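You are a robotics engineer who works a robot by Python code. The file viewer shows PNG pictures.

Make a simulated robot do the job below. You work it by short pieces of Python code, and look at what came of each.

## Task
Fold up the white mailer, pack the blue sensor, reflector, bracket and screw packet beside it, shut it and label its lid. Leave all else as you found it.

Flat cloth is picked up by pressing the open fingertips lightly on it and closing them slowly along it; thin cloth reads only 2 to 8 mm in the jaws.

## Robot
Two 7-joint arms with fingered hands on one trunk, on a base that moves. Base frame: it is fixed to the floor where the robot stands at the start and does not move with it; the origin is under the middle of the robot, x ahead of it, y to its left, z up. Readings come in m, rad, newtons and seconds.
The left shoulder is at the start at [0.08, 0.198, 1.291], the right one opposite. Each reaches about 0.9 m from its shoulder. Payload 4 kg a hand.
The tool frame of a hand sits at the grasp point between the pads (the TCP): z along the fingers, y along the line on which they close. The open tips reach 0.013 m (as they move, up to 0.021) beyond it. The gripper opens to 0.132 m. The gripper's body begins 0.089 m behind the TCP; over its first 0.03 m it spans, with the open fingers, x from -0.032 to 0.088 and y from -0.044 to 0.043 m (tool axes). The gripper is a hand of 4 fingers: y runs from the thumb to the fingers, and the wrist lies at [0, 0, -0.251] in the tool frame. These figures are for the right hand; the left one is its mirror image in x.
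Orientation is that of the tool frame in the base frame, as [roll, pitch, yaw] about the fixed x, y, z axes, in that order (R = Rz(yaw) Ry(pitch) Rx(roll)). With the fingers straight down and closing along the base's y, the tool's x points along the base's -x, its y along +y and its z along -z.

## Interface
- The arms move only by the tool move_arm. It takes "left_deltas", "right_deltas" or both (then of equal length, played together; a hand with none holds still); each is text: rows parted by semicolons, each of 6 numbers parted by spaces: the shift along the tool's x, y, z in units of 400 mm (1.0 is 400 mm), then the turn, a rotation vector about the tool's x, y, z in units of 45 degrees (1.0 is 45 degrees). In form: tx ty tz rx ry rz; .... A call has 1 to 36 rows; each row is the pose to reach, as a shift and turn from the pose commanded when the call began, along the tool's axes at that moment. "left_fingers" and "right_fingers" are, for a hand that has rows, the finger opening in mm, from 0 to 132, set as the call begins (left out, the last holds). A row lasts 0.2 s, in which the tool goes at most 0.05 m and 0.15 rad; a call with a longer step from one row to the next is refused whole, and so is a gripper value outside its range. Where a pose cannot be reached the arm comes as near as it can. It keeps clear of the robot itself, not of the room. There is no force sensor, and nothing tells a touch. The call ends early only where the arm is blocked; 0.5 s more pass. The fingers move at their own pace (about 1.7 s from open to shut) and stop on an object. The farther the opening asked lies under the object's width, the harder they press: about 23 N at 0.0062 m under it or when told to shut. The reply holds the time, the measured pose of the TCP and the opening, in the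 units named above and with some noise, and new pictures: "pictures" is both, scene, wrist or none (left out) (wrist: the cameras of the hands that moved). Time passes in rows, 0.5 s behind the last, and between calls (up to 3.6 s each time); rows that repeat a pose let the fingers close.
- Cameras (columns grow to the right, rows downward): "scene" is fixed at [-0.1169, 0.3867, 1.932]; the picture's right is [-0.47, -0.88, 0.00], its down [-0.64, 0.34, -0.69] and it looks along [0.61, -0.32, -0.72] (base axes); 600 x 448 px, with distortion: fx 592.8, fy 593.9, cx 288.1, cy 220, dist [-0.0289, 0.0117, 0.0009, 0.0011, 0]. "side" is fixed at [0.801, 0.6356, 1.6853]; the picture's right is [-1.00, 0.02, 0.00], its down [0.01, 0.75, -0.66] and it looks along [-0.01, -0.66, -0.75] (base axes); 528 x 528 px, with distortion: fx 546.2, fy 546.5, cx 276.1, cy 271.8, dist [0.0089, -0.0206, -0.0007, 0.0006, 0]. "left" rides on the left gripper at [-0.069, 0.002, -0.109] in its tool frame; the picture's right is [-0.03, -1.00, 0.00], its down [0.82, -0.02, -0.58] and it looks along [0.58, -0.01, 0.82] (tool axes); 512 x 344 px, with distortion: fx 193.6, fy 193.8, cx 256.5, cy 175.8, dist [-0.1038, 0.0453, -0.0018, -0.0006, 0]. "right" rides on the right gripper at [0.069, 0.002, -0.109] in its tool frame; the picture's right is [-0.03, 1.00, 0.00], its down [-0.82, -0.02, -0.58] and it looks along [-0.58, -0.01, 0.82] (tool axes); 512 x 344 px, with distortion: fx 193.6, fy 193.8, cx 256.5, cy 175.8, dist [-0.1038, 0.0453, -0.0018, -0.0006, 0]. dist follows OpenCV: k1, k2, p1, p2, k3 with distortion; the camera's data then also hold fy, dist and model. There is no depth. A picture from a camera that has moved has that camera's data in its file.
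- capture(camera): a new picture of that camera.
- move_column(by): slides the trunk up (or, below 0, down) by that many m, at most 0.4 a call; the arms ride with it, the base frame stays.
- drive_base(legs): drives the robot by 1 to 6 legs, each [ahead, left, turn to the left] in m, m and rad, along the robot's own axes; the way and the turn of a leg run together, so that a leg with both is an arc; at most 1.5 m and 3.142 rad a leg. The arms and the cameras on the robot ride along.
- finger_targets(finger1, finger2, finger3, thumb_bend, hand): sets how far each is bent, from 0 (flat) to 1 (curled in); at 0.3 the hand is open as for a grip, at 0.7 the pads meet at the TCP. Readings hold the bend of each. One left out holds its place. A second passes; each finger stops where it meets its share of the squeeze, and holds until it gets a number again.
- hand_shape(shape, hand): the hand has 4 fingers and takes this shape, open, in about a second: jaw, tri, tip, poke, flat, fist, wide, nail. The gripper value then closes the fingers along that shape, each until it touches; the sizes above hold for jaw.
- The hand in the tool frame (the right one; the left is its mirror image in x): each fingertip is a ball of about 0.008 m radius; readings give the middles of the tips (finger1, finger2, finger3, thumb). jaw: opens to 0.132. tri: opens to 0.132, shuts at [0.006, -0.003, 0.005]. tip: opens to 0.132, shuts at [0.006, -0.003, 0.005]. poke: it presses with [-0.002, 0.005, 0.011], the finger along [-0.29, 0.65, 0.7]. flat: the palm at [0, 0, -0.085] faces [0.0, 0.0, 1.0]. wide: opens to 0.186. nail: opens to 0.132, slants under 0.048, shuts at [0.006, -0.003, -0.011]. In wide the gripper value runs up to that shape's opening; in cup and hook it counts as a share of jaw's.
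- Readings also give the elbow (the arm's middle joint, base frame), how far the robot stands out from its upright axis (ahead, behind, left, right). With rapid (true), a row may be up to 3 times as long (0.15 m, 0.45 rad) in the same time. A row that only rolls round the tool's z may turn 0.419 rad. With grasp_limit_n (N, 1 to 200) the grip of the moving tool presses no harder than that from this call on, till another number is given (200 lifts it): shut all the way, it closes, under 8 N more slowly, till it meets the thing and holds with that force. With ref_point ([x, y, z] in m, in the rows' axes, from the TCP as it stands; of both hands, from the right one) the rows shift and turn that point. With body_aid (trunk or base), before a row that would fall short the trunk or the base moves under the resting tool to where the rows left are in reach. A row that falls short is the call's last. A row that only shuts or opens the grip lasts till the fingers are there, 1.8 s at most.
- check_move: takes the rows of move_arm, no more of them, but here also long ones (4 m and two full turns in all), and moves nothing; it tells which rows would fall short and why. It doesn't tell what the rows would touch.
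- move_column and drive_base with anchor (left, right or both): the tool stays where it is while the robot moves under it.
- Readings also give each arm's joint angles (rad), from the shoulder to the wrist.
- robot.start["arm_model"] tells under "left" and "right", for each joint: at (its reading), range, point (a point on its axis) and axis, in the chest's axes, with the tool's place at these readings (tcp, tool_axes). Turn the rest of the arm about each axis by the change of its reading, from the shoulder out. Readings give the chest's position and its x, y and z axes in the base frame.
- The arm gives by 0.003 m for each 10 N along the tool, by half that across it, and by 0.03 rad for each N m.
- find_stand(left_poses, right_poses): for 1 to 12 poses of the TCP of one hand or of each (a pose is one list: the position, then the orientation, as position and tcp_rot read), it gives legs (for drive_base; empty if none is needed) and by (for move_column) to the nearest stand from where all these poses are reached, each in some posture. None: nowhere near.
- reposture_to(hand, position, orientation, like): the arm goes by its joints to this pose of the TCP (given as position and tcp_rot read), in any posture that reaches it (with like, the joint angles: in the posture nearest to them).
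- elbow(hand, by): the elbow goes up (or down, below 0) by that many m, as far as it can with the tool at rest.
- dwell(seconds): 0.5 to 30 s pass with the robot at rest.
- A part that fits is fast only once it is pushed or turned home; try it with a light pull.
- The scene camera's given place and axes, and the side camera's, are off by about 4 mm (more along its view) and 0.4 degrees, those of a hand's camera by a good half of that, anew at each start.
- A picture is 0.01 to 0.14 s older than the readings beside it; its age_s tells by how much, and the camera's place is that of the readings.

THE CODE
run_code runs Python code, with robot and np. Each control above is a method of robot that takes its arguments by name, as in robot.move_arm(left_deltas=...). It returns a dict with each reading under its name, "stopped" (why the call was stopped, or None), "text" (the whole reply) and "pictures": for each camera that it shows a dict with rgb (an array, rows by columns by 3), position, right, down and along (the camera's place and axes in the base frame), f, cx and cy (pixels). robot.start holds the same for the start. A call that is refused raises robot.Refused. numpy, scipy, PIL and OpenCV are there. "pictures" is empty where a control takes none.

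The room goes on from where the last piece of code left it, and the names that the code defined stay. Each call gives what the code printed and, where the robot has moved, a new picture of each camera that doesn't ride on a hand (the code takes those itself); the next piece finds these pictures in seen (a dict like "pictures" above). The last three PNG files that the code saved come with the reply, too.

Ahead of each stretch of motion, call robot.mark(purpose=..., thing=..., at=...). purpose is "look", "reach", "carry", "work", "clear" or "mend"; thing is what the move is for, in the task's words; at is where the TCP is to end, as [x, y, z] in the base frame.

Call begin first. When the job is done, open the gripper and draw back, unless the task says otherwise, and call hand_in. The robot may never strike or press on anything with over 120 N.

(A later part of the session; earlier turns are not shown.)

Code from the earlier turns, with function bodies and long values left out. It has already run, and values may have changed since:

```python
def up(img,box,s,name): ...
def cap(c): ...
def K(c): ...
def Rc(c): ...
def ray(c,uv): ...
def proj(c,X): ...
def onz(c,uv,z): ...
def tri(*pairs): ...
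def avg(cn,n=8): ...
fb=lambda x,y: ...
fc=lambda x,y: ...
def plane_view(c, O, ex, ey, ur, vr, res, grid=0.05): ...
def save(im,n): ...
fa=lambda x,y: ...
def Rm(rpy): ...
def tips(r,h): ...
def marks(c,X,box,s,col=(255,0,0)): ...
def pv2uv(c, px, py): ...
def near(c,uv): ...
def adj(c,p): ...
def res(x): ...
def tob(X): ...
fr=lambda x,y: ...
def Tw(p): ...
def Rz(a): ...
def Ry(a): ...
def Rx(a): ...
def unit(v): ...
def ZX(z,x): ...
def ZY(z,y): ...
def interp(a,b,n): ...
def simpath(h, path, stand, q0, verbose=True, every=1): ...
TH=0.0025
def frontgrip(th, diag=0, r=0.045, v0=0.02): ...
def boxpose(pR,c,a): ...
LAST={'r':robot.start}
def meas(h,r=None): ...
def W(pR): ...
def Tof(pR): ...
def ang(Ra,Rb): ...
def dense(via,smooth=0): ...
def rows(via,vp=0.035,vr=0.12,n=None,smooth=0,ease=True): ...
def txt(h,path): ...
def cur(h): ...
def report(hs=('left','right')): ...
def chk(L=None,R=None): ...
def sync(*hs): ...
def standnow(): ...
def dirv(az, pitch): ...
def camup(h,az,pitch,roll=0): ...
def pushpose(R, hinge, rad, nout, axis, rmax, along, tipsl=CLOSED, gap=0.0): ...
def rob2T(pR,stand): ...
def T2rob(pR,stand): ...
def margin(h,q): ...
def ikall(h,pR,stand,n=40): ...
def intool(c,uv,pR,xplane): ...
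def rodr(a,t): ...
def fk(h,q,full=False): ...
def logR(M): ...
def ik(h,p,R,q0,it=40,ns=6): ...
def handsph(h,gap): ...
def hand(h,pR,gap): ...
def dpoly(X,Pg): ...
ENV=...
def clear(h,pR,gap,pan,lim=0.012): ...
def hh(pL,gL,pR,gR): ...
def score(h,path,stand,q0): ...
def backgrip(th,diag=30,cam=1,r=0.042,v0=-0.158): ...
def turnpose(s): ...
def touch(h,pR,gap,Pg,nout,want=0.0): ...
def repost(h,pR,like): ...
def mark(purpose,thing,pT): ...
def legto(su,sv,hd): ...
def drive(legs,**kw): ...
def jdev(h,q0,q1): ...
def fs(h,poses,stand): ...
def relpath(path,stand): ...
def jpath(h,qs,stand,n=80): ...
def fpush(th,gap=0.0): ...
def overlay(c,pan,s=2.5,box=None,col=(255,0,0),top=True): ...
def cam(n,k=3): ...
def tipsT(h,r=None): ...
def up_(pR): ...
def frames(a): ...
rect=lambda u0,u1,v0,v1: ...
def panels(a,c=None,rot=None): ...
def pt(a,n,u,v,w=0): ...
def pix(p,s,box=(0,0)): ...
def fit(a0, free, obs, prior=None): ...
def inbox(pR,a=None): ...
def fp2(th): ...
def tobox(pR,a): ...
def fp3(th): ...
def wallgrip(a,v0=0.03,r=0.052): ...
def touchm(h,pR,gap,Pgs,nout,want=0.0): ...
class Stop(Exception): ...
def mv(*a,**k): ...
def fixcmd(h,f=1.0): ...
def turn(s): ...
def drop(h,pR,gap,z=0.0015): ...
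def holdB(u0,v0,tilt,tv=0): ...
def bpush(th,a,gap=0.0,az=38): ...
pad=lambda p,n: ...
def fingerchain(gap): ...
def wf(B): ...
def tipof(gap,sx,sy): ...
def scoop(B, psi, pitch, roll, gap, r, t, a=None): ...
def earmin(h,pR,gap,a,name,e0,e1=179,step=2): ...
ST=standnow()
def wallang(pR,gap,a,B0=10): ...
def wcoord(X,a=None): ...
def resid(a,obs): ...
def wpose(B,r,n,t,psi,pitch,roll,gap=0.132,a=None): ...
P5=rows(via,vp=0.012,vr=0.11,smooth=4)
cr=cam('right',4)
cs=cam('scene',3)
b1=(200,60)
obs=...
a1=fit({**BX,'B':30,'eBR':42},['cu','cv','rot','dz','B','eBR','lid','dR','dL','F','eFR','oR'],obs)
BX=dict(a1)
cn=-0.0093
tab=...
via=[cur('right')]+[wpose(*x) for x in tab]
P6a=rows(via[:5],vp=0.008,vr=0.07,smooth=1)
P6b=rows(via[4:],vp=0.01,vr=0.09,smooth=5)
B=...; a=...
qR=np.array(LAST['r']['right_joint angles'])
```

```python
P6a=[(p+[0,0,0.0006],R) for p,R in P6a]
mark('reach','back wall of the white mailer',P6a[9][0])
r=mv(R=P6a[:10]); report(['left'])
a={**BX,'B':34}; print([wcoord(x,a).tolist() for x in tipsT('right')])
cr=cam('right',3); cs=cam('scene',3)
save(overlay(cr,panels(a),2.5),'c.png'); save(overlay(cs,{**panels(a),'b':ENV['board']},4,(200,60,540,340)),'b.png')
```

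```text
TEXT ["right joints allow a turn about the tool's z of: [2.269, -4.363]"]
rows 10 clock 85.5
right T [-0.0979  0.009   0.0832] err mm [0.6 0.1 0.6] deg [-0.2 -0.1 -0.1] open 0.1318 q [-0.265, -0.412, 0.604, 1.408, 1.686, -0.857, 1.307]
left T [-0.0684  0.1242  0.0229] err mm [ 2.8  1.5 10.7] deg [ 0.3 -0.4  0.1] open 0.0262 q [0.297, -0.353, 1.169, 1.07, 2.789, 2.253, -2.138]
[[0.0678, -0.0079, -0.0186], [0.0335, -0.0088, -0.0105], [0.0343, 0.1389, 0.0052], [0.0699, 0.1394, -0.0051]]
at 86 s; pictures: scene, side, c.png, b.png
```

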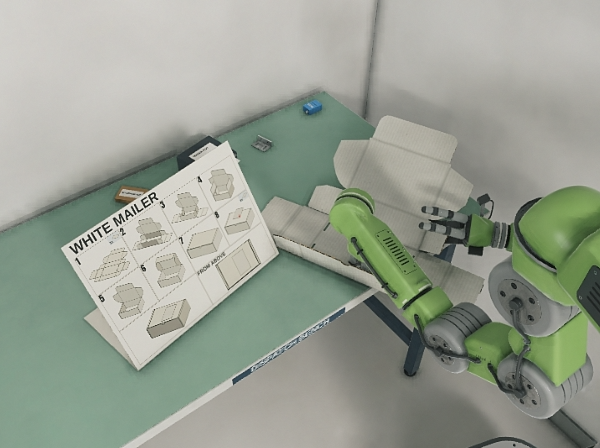

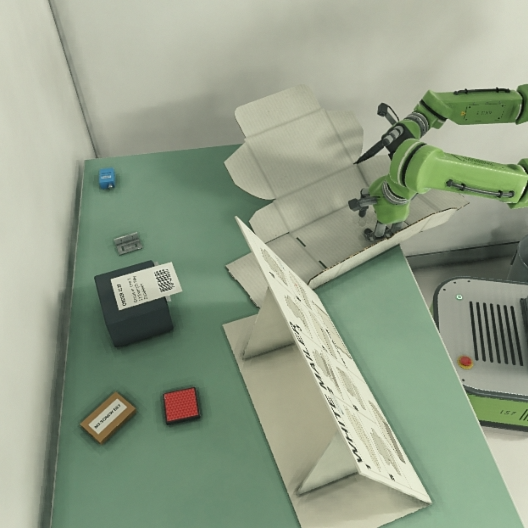

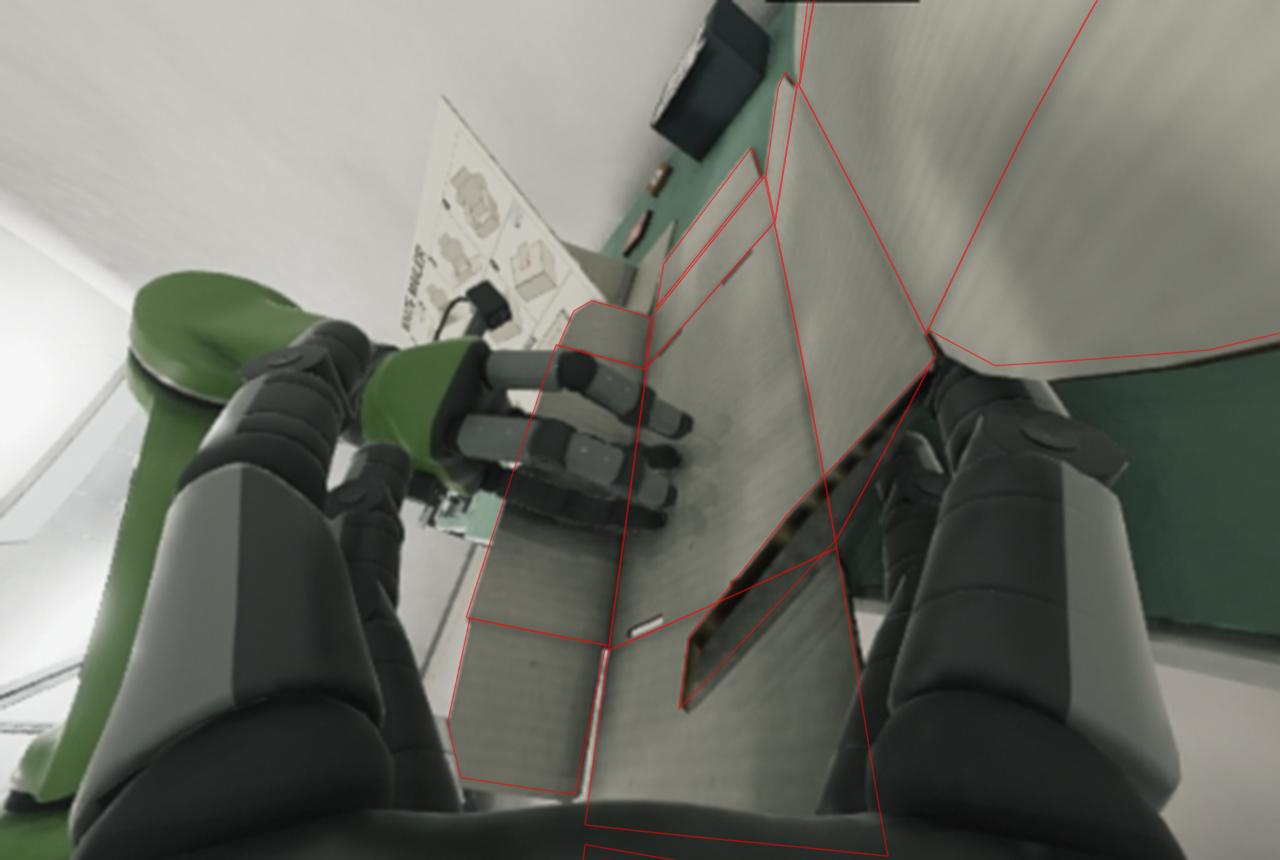

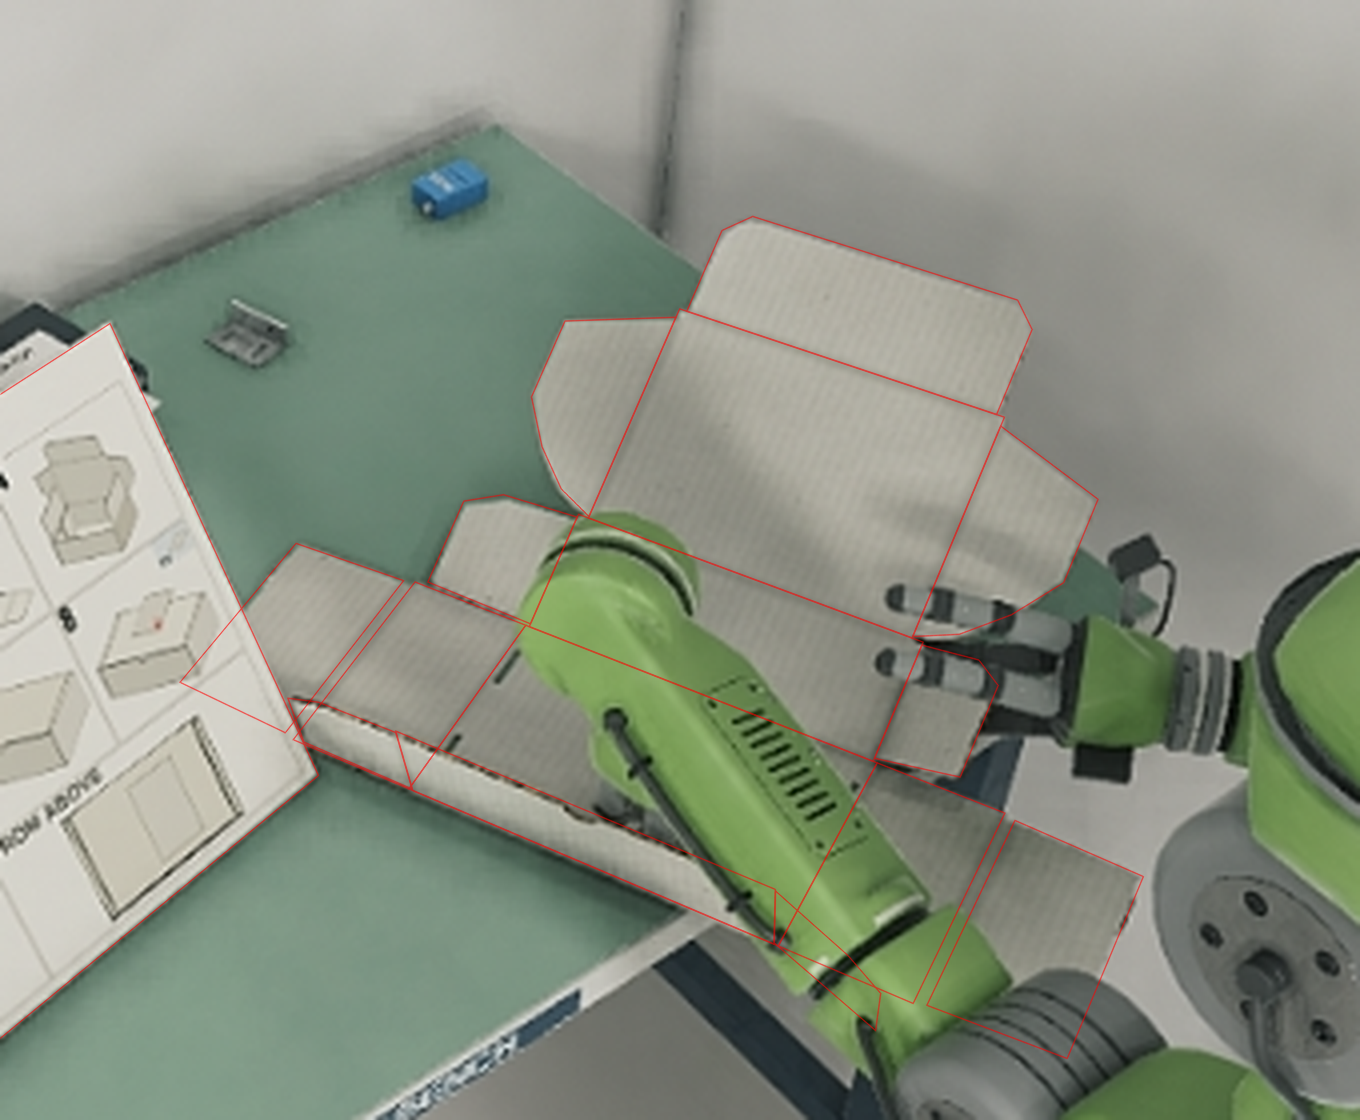

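```python
tab=[(40,0.063,cn,-0.020,15,3,50),(52,0.060,cn,-0.0205,15,4,36),(65,0.059,cn,-0.021,18,6,23),(76,0.058,cn,-0.022,23,8,12),(82,0.057,cn,-0.024,35,10,3),(84,0.056,cn,-0.0265,52,10,0),(84,0.056,cn,-0.029,68,10,0)]
via=[cur('right')]+[wpose(*x) for x in tab]
P6b=rows(via,vp=0.011,vr=0.1,smooth=5)
B=34
for i,pR in enumerate(P6b):
    B=wallang(pR,0.132,BX,B); a={**BX,'B':B}
    print(i,B,wcoord(pR[0]+pR[1]@tipof(0.132,1,1),a),clear('right',pR,0.132,panels(a),0.007))
mark('work','back wall of the white mailer',P6b[-1][0])
r=mv(R=P6b); report(['left'])
a={**BX,'B':84}; print([wcoord(x,a).tolist() for x in tipsT('right')])
cr=cam('right',3); cs=cam('scene',3)
save(overlay(cr,panels(a),2.5),'c.png'); save(overlay(cs,{**panels(a),'b':ENV['board']},4,(200,60,540,340)),'b.png')
```

```text
0 36.5 [ 0.0654 -0.0088 -0.0192] ['B/tip 0', 'lid/dist 6', 'eBR/dist 2', 'dR/fing 6', 'table/tip 5']
1 40.5 [ 0.0628 -0.0085 -0.0201] ['B/tip -0', 'eBR/fing 3', 'table/tip 5']
2 45.0 [ 0.0614 -0.0085 -0.0203] ['B/tip -0', 'eBR/fing 3', 'table/tip 5']
3 50.5 [ 0.0603 -0.009  -0.0205] ['B/tip 0', 'eBR/fing 3', 'table/tip 7']
4 55.5 [ 0.0596 -0.0089 -0.0207] ['B/tip 0', 'eBR/fing 4']
5 61.0 [ 0.0592 -0.0091 -0.0209] ['B/tip 0', 'eBR/fing 4']
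6 66.0 [ 0.0589 -0.0089 -0.0212] ['B/tip -0', 'eBR/fing 5']
7 70.5 [ 0.0585 -0.0087 -0.0217] ['B/tip -0', 'eBR/fing 6']
8 75.0 [ 0.0581 -0.0088 -0.0222] ['B/tip -0', 'eBR/fing 7']
9 77.5 [ 0.0579 -0.0092 -0.0231] ['B/tip 0']
10 79.5 [ 0.0575 -0.009  -0.0237] ['B/tip -0']
11 81.5 [ 0.0571 -0.0091 -0.0244] ['B/tip -0']
12 82.0 [ 0.0568 -0.0091 -0.0256] ['B/tip -0']
13 82.5 [ 0.0565 -0.0089 -0.0263] ['B/tip -0']
14 83.5 [ 0.0561 -0.0091 -0.0268] ['B/tip -0']
15 83.5 [ 0.0561 -0.0091 -0.0279] ['B/tip -0']
16 83.5 [ 0.0561 -0.0091 -0.0288] ['B/tip -0']
17 83.5 [ 0.0561 -0.0089 -0.029 ] ['B/tip -0']
18 84.0 [ 0.056  -0.0093 -0.029 ] ['B/tip 0']
TEXT ["right joints allow a turn about the tool's z of: [2.618, -3.665]"]
rows 19 clock 89.8
right T [-0.143   0.0001  0.0379] err mm [ 1.3 -3.3  0. ] deg [-0.  -0.3 -0.2] open 0.1313 q [-0.073, 0.314, 0.318, 0.801, 2.182, -2.279, 0.635]
left T [-0.0684  0.1237  0.023 ] err mm [ 2.8  1.  10.8] deg [ 0.1 -0.3  0.1] open 0.0263 q [0.297, -0.351, 1.173, 1.066, 2.786, 2.262, -2.145]
[[0.0561, -0.0119, -0.0279], [0.0227, -0.0228, -0.0271], [0.0155, 0.0325, 0.1107], [0.0509, 0.0433, 0.1076]]
at 90 s; pictures: scene, side, c.png, b.png
```

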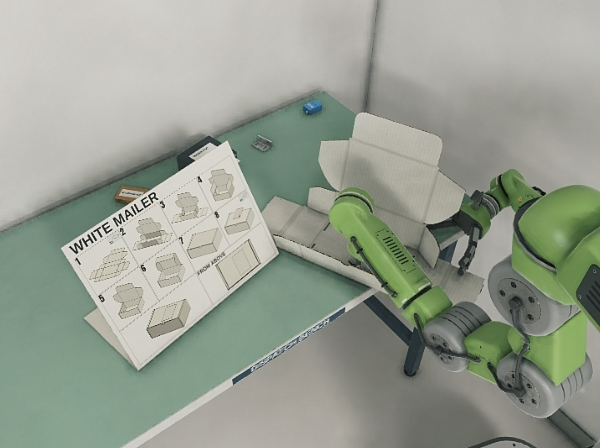

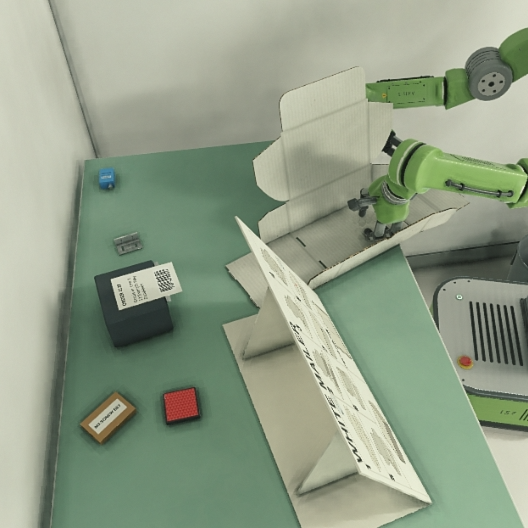

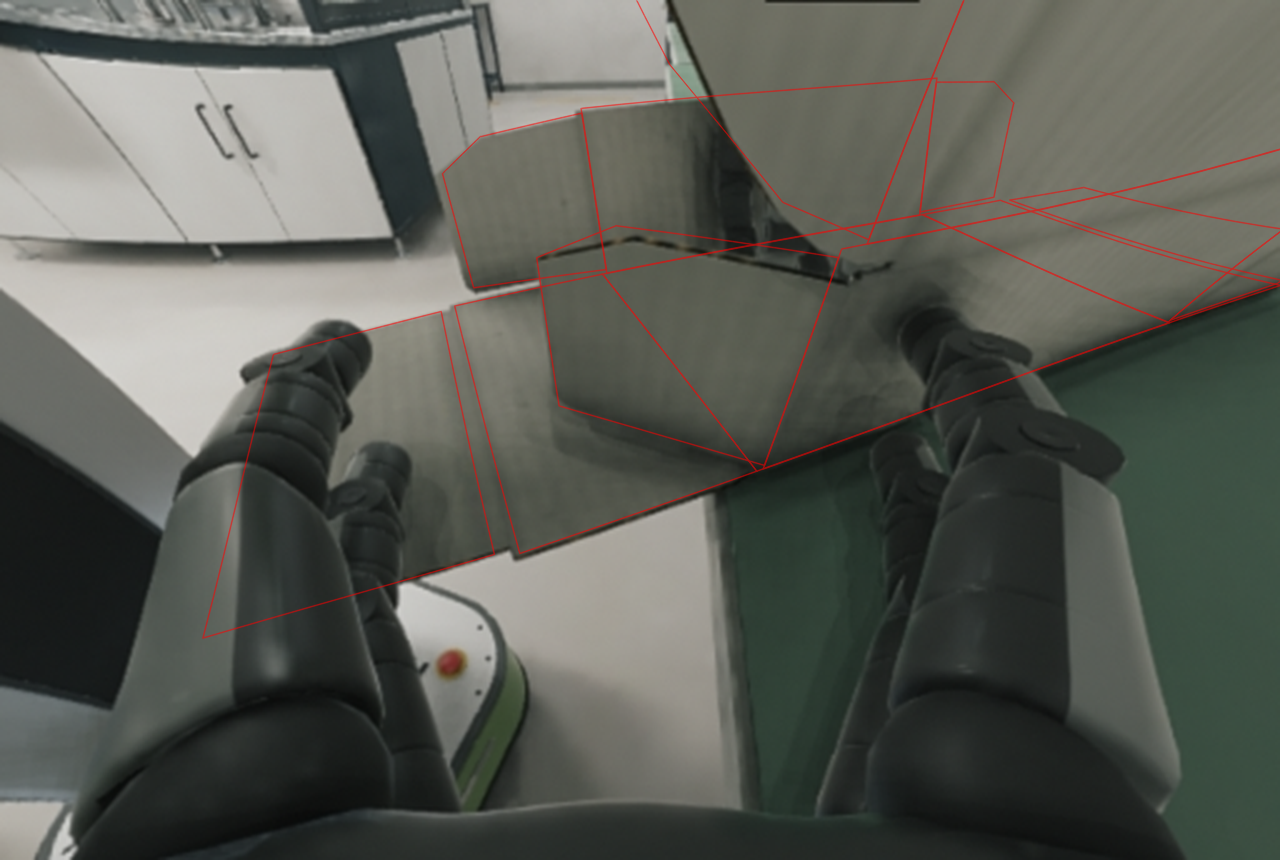

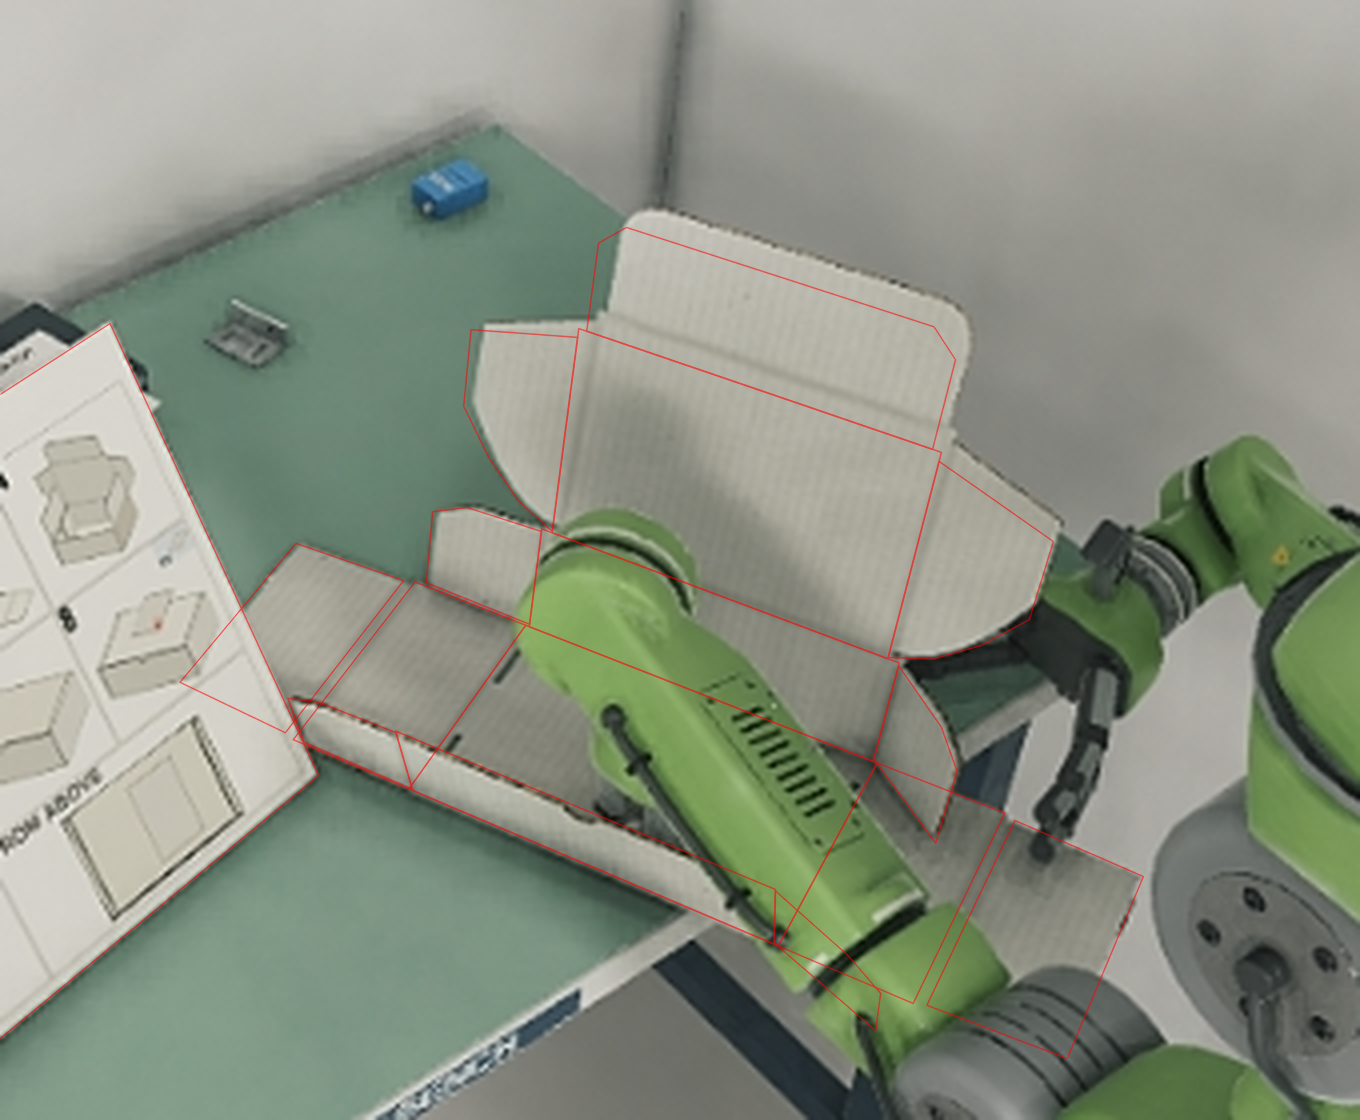

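```python
BX.update(B=81,eFR=-5,F=71)
pL=Tof(meas('left'))
gs=[0.117,0.101,0.086,0.07,0.055,0.05]
P7=[wpose(84,0.056,cn,t,68,10,0,gap=g) for g,t in zip([0.108,0.092,0.077,0.061,0.05],[-0.030,-0.032,-0.034,-0.035,-0.036])]
P7+=rows([P7[-1]]+[wpose(84,0.056,cn,-0.036+0.007*(68-ps)/54,ps,10,0,gap=0.05) for ps in (58,48,38,28,20,14)],vp=0.02,vr=0.12)
P8=[wpose(84,0.056,cn,-0.030,ps,10,0,gap=g) for g,ps in zip([0.03,0.016,0.005,0.005,0.005],[13,12,11,10,10])]
def earang(pR,gap,a,name,e0,h='right',side=-1):
    X,r,k=hand(h,pR,gap); sel=((X-pR[0])@pR[1][:,1]*side>0)&(k<=2); X=X[sel]; r=r[sel]
    for e in np.arange(e0,181,1.0):
        aa={**a,name:e}; Pg=panels(aa)[name]; n=frames(aa)[name][0][:,2]; d=dpoly(X,Pg); s=(X-Pg[0])@n
        if not ((d-r-TH/2<-0.0003)|((s>0)&(s<0.035)&(np.abs(s-d)<1e-6))).any(): return e
    return 180
e=42
for i,(pR,g) in enumerate(list(zip(P7,[0.108,0.092,0.077,0.061]+[0.05]*30))+list(zip(P8,[0.03,0.016,0.005,0.005,0.005]))):
    e=earang(pR,g,BX,'eBR',e); a={**BX,'B':84,'eBR':e}
    print(i,g,e,clear('right',pR,g,panels(a),0.006),hh(pL,0.026,pR,g),clear('left',pL,0.026,{'e':panels(a)['eBR']},0.02)[:1])
qR=np.array(LAST['r']['right_joint angles']); simpath('right',P7+P8,ST,qR,every=5)
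```

```text
0 0.108 42.0 ['B/tip 0'] fing-tip 73 ['table/tip 4']
1 0.092 42.0 ['B/tip 0'] fing-tip 73 ['table/tip 4']
2 0.077 42.0 ['B/tip 0'] fing-tip 73 ['table/tip 4']
3 0.061 44.0 ['B/tip 0', 'eBR/tip 2'] fing-tip 73 ['table/tip 4']
4 0.05 53.0 ['B/tip 0', 'eBR/tip 2'] fing-tip 72 ['table/tip 4']
5 0.05 58.0 ['B/tip 0', 'eBR/tip 1'] fing-tip 73 ['table/tip 4']
6 0.05 68.0 ['B/tip 0', 'eBR/tip 1'] fing-tip 71 ['table/tip 4']
7 0.05 76.0 ['B/tip 0', 'eBR/tip 1'] fing-tip 65 ['table/tip 4']
8 0.05 83.0 ['B/tip 0', 'eBR/tip 0'] fing-tip 58 ['table/tip 4']
9 0.05 90.0 ['B/tip 0', 'eBR/tip 0'] fing-tip 52 ['table/tip 4']
10 0.05 96.0 ['B/tip 0', 'eBR/tip -0'] fing-tip 45 ['table/tip 4']
11 0.05 102.0 ['B/tip 0', 'eBR/tip -0'] fing-tip 38 ['table/tip 4']
12 0.05 107.0 ['B/tip 0', 'eBR/tip -1', 'dR/cam 2'] fing-tip 32 ['e/fing 18']
13 0.05 111.0 ['B/tip 0', 'eBR/tip -0', 'dR/cam 2'] fing-tip 28 ['e/fing 14']
14 0.05 112.0 ['B/tip 0', 'eBR/tip -1', 'dR/cam 3'] fing-tip 26 ['e/fing 13']
15 0.03 130.0 ['B/tip 0', 'eBR/tip -2', 'dR/cam -0'] fing-tip 35 ['e/tip 11']
16 0.016 156.0 ['B/tip 0', 'eBR/tip -1', 'dR/cam -0'] fing-tip 46 ['table/tip 4']
17 0.005 180 ['B/tip -3', 'eBR/tip -3', 'dR/cam 1'] fing-dist 54 ['table/tip 4']
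18 0.005 180 ['B/tip -3', 'eBR/tip -3', 'dR/cam 0'] fing-dist 54 ['table/tip 4']
19 0.005 180 ['B/tip -3', 'eBR/tip -3', 'dR/cam 0'] fing-dist 54 ['table/tip 4']
0 [-0.131  0.004  0.038] e0.0000 [-0.09  0.4   0.27  0.72  2.16 -2.25  0.59] elb [-0.42 -0.17  0.17] wr [-0.13 -0.24  0.08]
5 [-0.097  0.008  0.038] e0.0000 [-0.11  0.53  0.18  0.64  2.09 -2.12  0.47] elb [-0.39 -0.17  0.18] wr [-0.11 -0.24  0.08]
10 [-0.1    0.025  0.038] e0.0000 [-0.19 -0.13  0.45  1.25  1.75 -1.33  0.45] elb [-0.54 -0.13  0.12] wr [-0.24 -0.18  0.08]
15 [-0.089  0.026  0.038] e0.0000 [-0.35 -0.32  0.48  1.42  1.45 -0.74  0.45] elb [-0.6  -0.12  0.11] wr [-0.29 -0.12  0.08]
19 [-0.082  0.016  0.038] e0.0000 [-0.36 -0.32  0.47  1.42  1.41 -0.68  0.47] elb [-0.6  -0.12  0.11] wr [-0.29 -0.11  0.08]
at 90 s; pictures: none, as the robot has not moved
```

```python
P7=[wpose(84,0.056,cn,t,68,10,0,gap=g) for g,t in zip([0.108,0.092,0.077,0.061,0.05],[-0.030,-0.032,-0.033,-0.034,-0.035])]
P7+=rows([P7[-1]]+[wpose(84,0.056,cn,-0.035+0.007*(68-ps)/52,ps,pit,0,gap=0.05) for ps,pit in ((58,9),(48,8),(38,6),(28,5),(21,4),(16,4))],vp=0.02,vr=0.12)
P8=[wpose(84,0.056,cn,-0.029,ps,4,0,gap=g) for g,ps in zip([0.03,0.016,0.005,0.005,0.005],[16,15,15,15,15])]
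print(clear('right',P7[-1],0.05,panels({**BX,'B':84,'eBR':110}),0.012),clear('right',P8[-1],0.005,panels({**BX,'B':84,'eBR':175}),0.012))
mark('work','right back ear of the white mailer',P8[-1][0])
r=mv(R=P7,rf=50)
cr0=cam('right',2)
a={**BX,'B':82,'eBR':110}; print([wcoord(x,a).tolist() for x in tipsT('right')])
save(overlay(cr0,panels(a),2.5),'a.png')
```

```text
['base/tip 9', 'B/tip 0', 'eBR/tip -0', 'oR/fing 9', 'iR/palm 8'] ['base/tip 9', 'B/tip -3', 'eBR/tip -5', 'oR/fing 9', 'iR/palm 10']
TEXT ["right joints allow a turn about the tool's z of: [3.316, -3.142]"]
rows 15 clock 93.3
right T [-0.0941  0.0309  0.0382] err mm [ 2.3 -2.3  1.1] deg [0.2 0.  0.1] open 0.0516 q [-0.325, -0.281, 0.4, 1.391, 1.747, -0.805, 0.199]
[[0.0585, -0.0144, -0.0317], [0.0222, -0.0154, -0.0271], [0.0137, 0.048, -0.0085], [0.0492, 0.0523, -0.0109]]
at 93 s; pictures: scene, side, a.png
```

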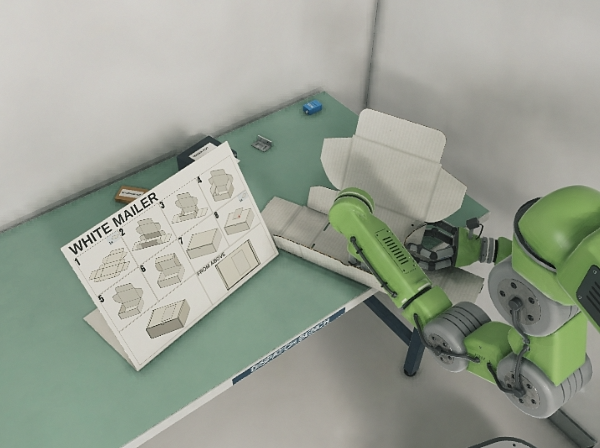

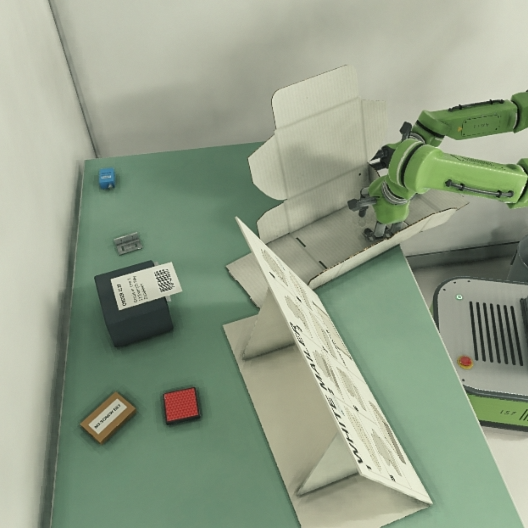

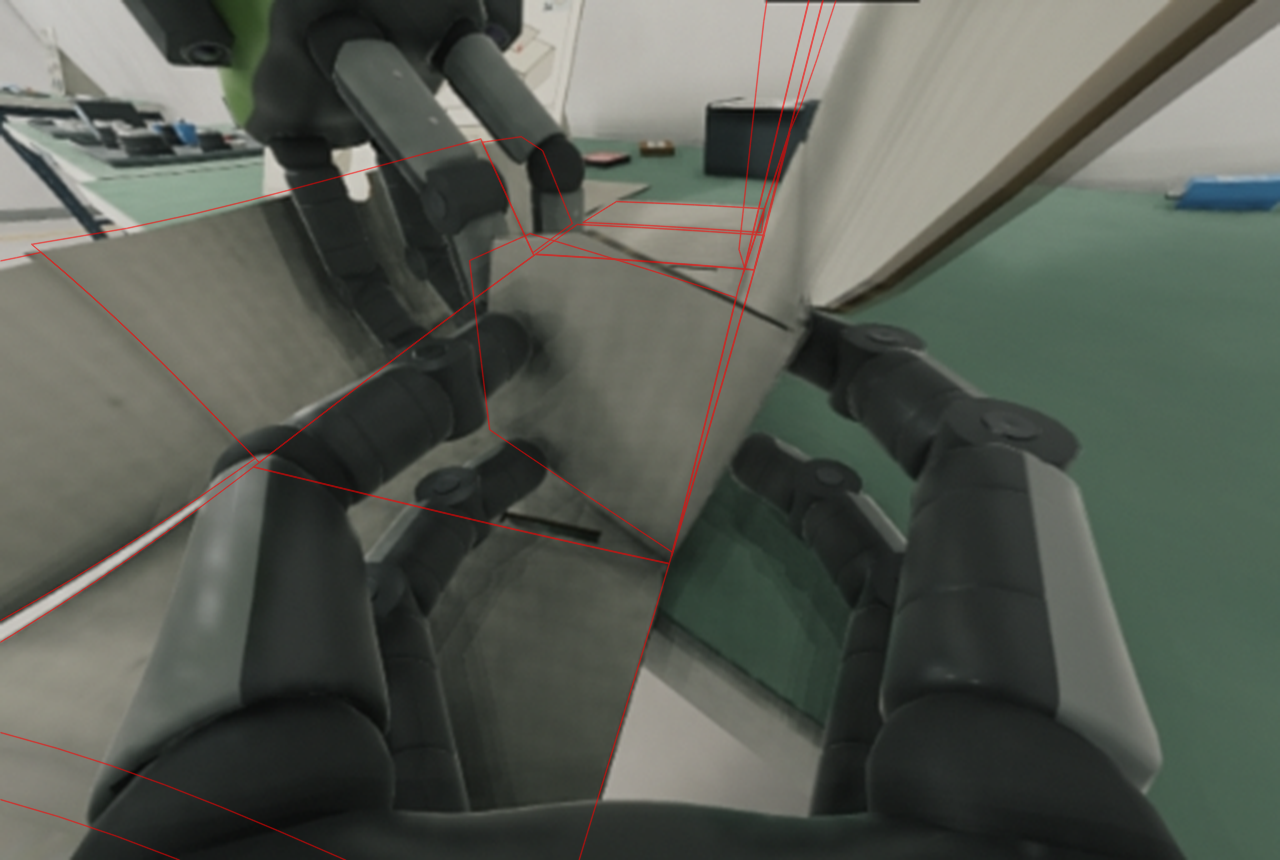

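```python
P8=[wpose(84,0.057,-0.0065,-0.028,ps,4,0,gap=g) for g,ps in zip([0.03,0.016,0.005,0.005,0.005],[16,15,15,15,15])]
r=mv(R=P8,rf=0); report(['left'])
print(r['right_fingertips'],r['right_bend'])
a={**BX,'B':82,'eBR':175}; print([wcoord(x,a).tolist() for x in tipsT('right')])
cr=cam('right',3); cs=cam('scene',3); cl=cam('left',3)
save(overlay(cr,panels(a),2.5),'c.png'); save(overlay(cs,{**panels(a),'b':ENV['board']},4,(200,60,540,340)),'b.png'); save(overlay(cl,panels(a),2.5),'a.png')
```

```text
TEXT ["right joints allow a turn about the tool's z of: [3.316, -3.142]"]
rows 5 clock 95.4
right T [-0.0811  0.0158  0.0376] err mm [ 2.4 -2.3 -0.8] deg [0.4 0.  0.2] open 0.04 q [-0.291, -0.246, 0.394, 1.361, 1.751, -0.824, 0.208]
left T [-0.0683  0.124   0.0229] err mm [ 3.   1.3 10.7] deg [ 0.2 -0.3  0.2] open 0.0263 q [0.297, -0.351, 1.169, 1.068, 2.789, 2.255, -2.14]
[[0.0179, 0.0336, 0.0048], [-0.0177, 0.0129, 0.0052], [-0.0179, -0.0355, 0.006], [0.0186, -0.0289, 0.0052]] [0.54, 0.67, 0.53, 0.57]
[[0.0597, -0.0299, -0.0353], [0.0219, -0.0154, -0.0279], [0.0154, 0.0311, -0.0159], [0.0523, 0.0301, -0.0193]]
at 96 s; pictures: scene, side, c.png, b.png, a.png
```

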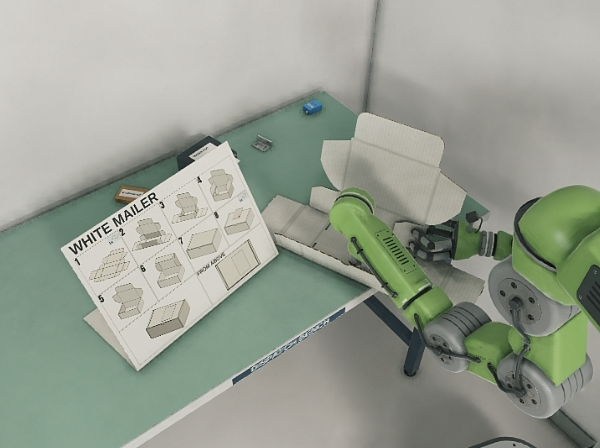

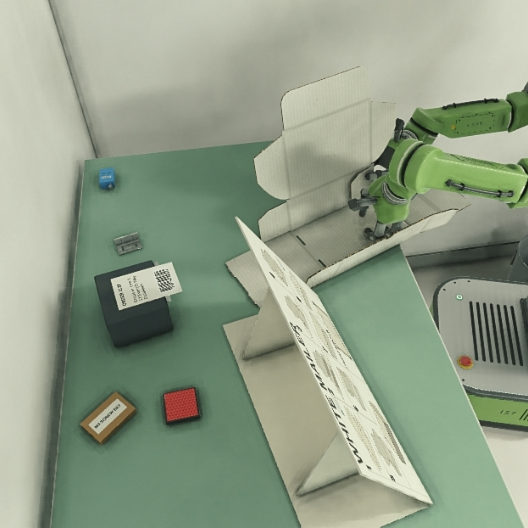

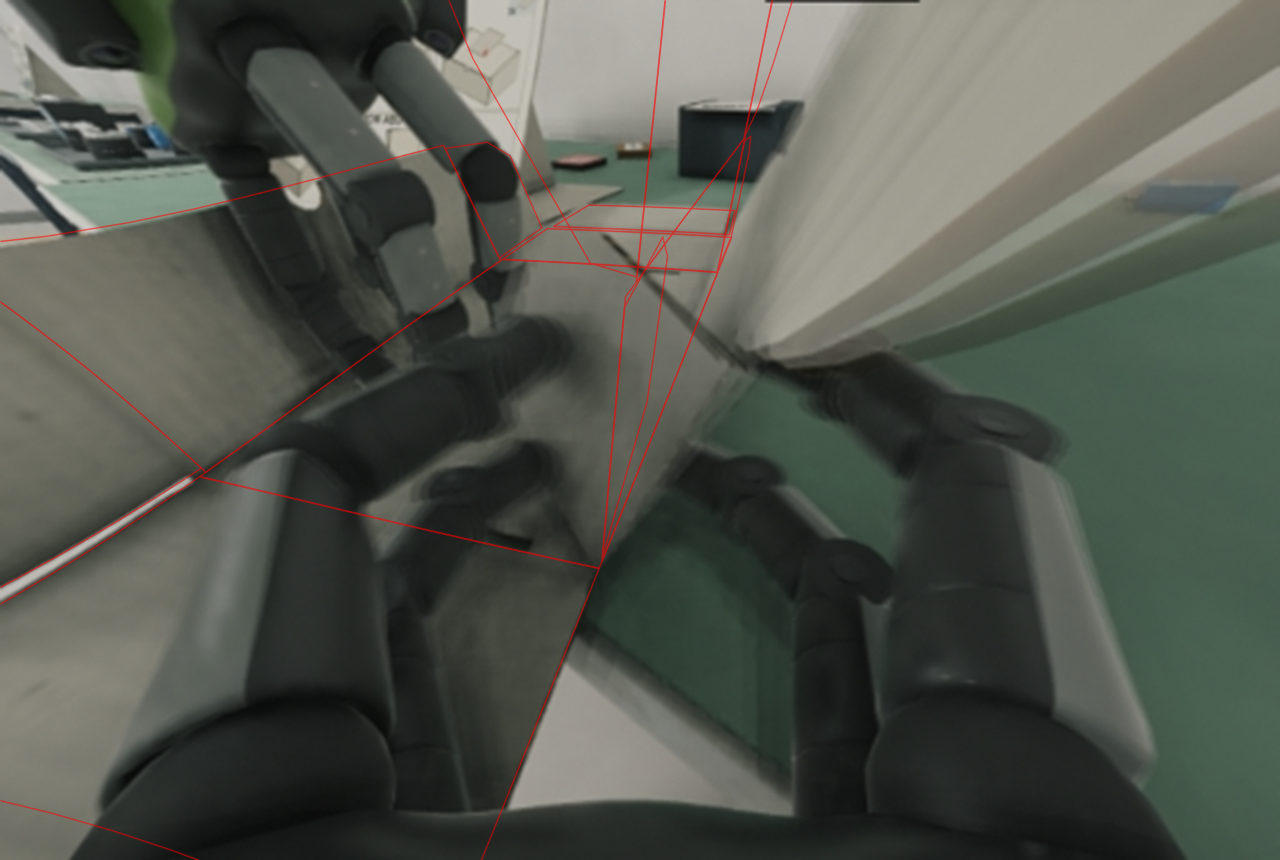

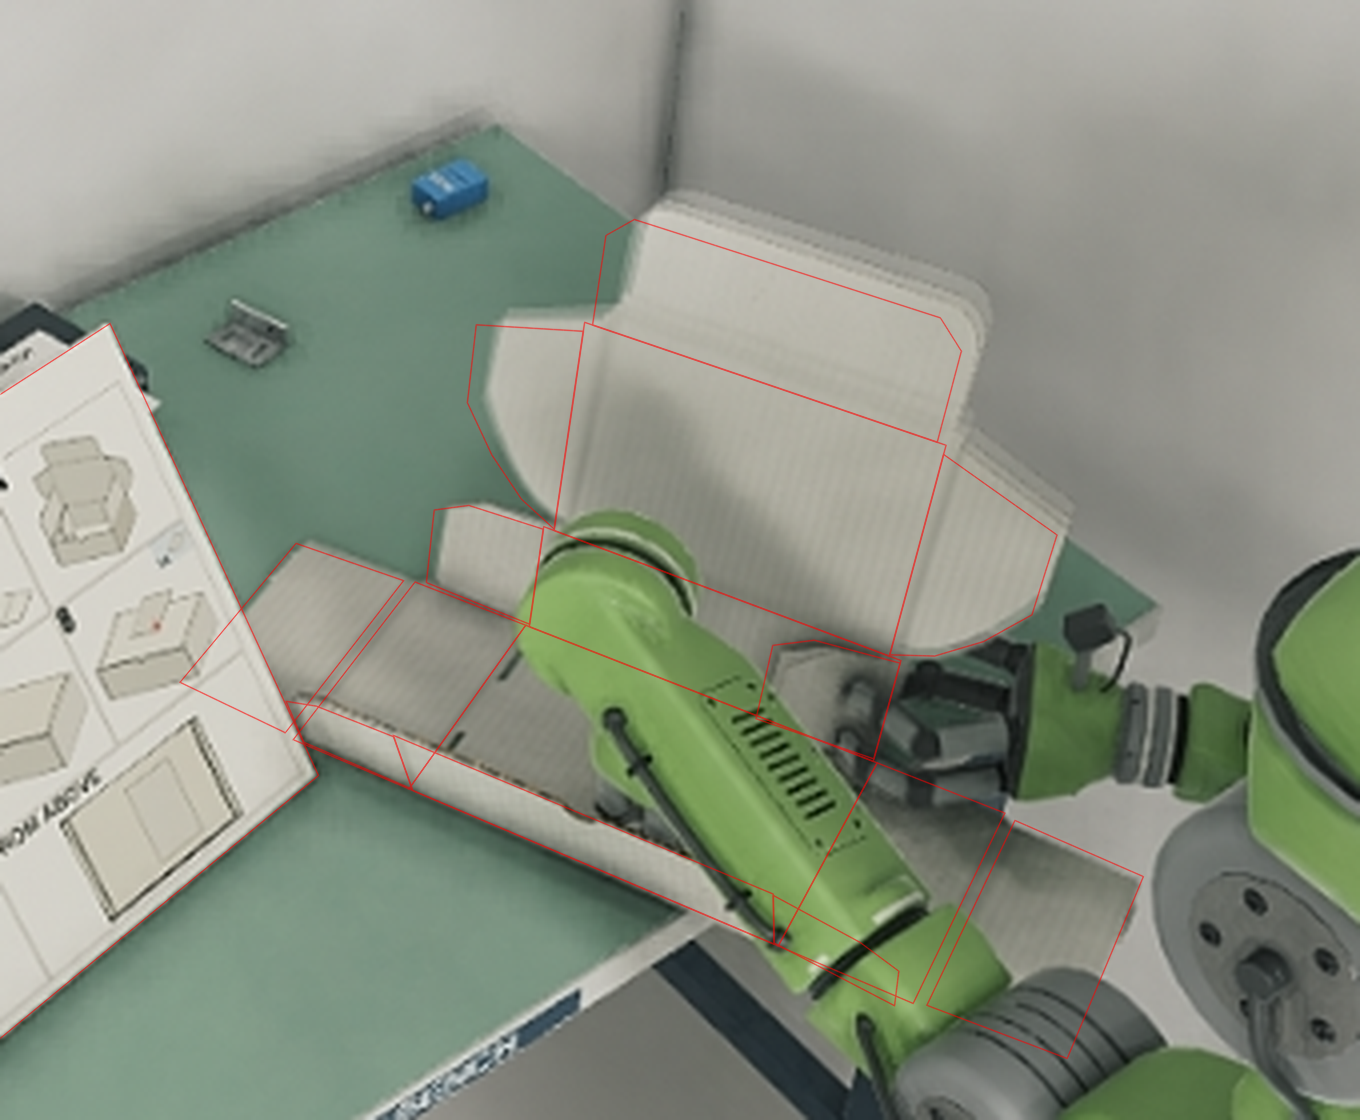

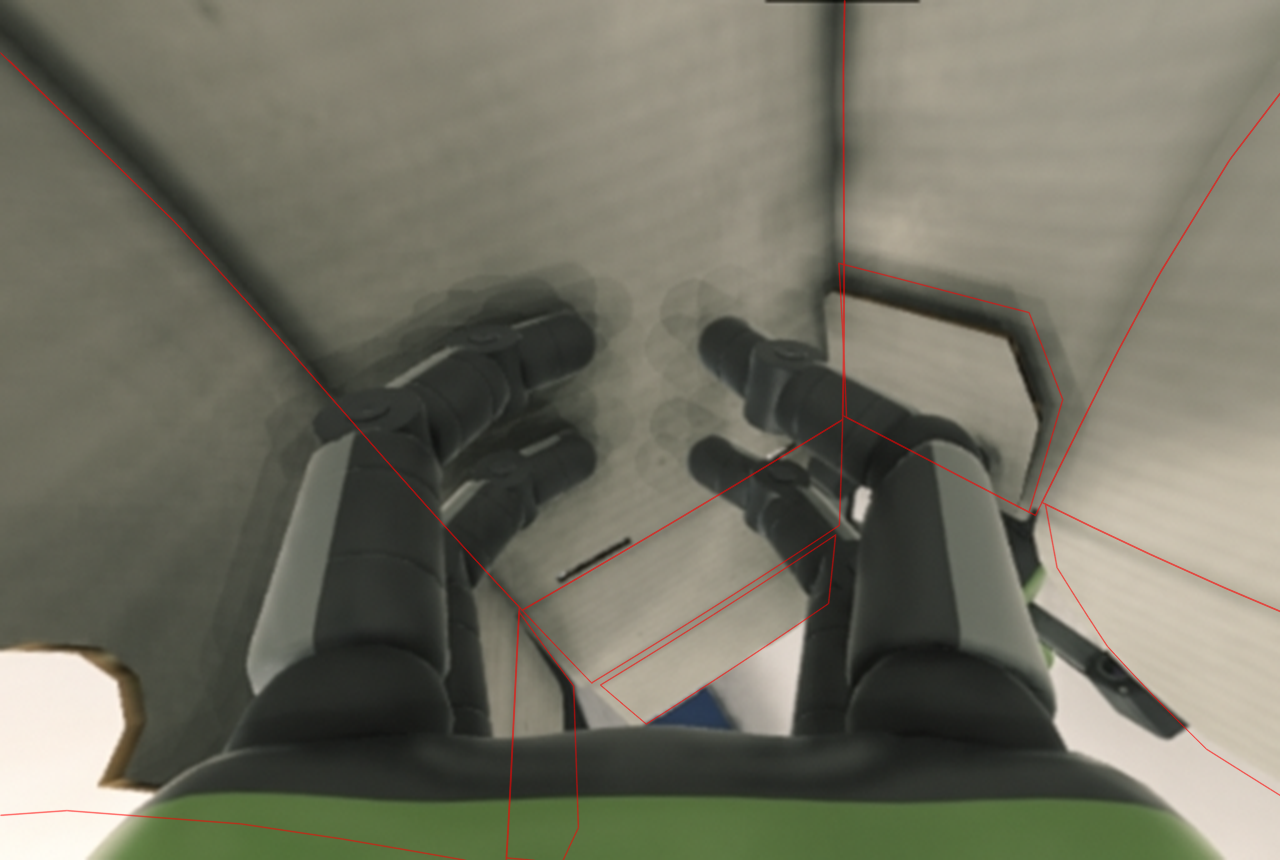

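```python
cr=cam('right',3); cs=cam('scene',3); cl=cam('left',3)
a={**BX,'B':82,'eBR':175}
save(overlay(cr,panels(a),2.5),'c.png'); save(overlay(cs,{**panels(a),'b':ENV['board']},4,(200,60,540,340)),'b.png'); save(overlay(cl,panels(a),2.5),'a.png')
```

```text
at 96 s; pictures: c.png, b.png, a.png
```

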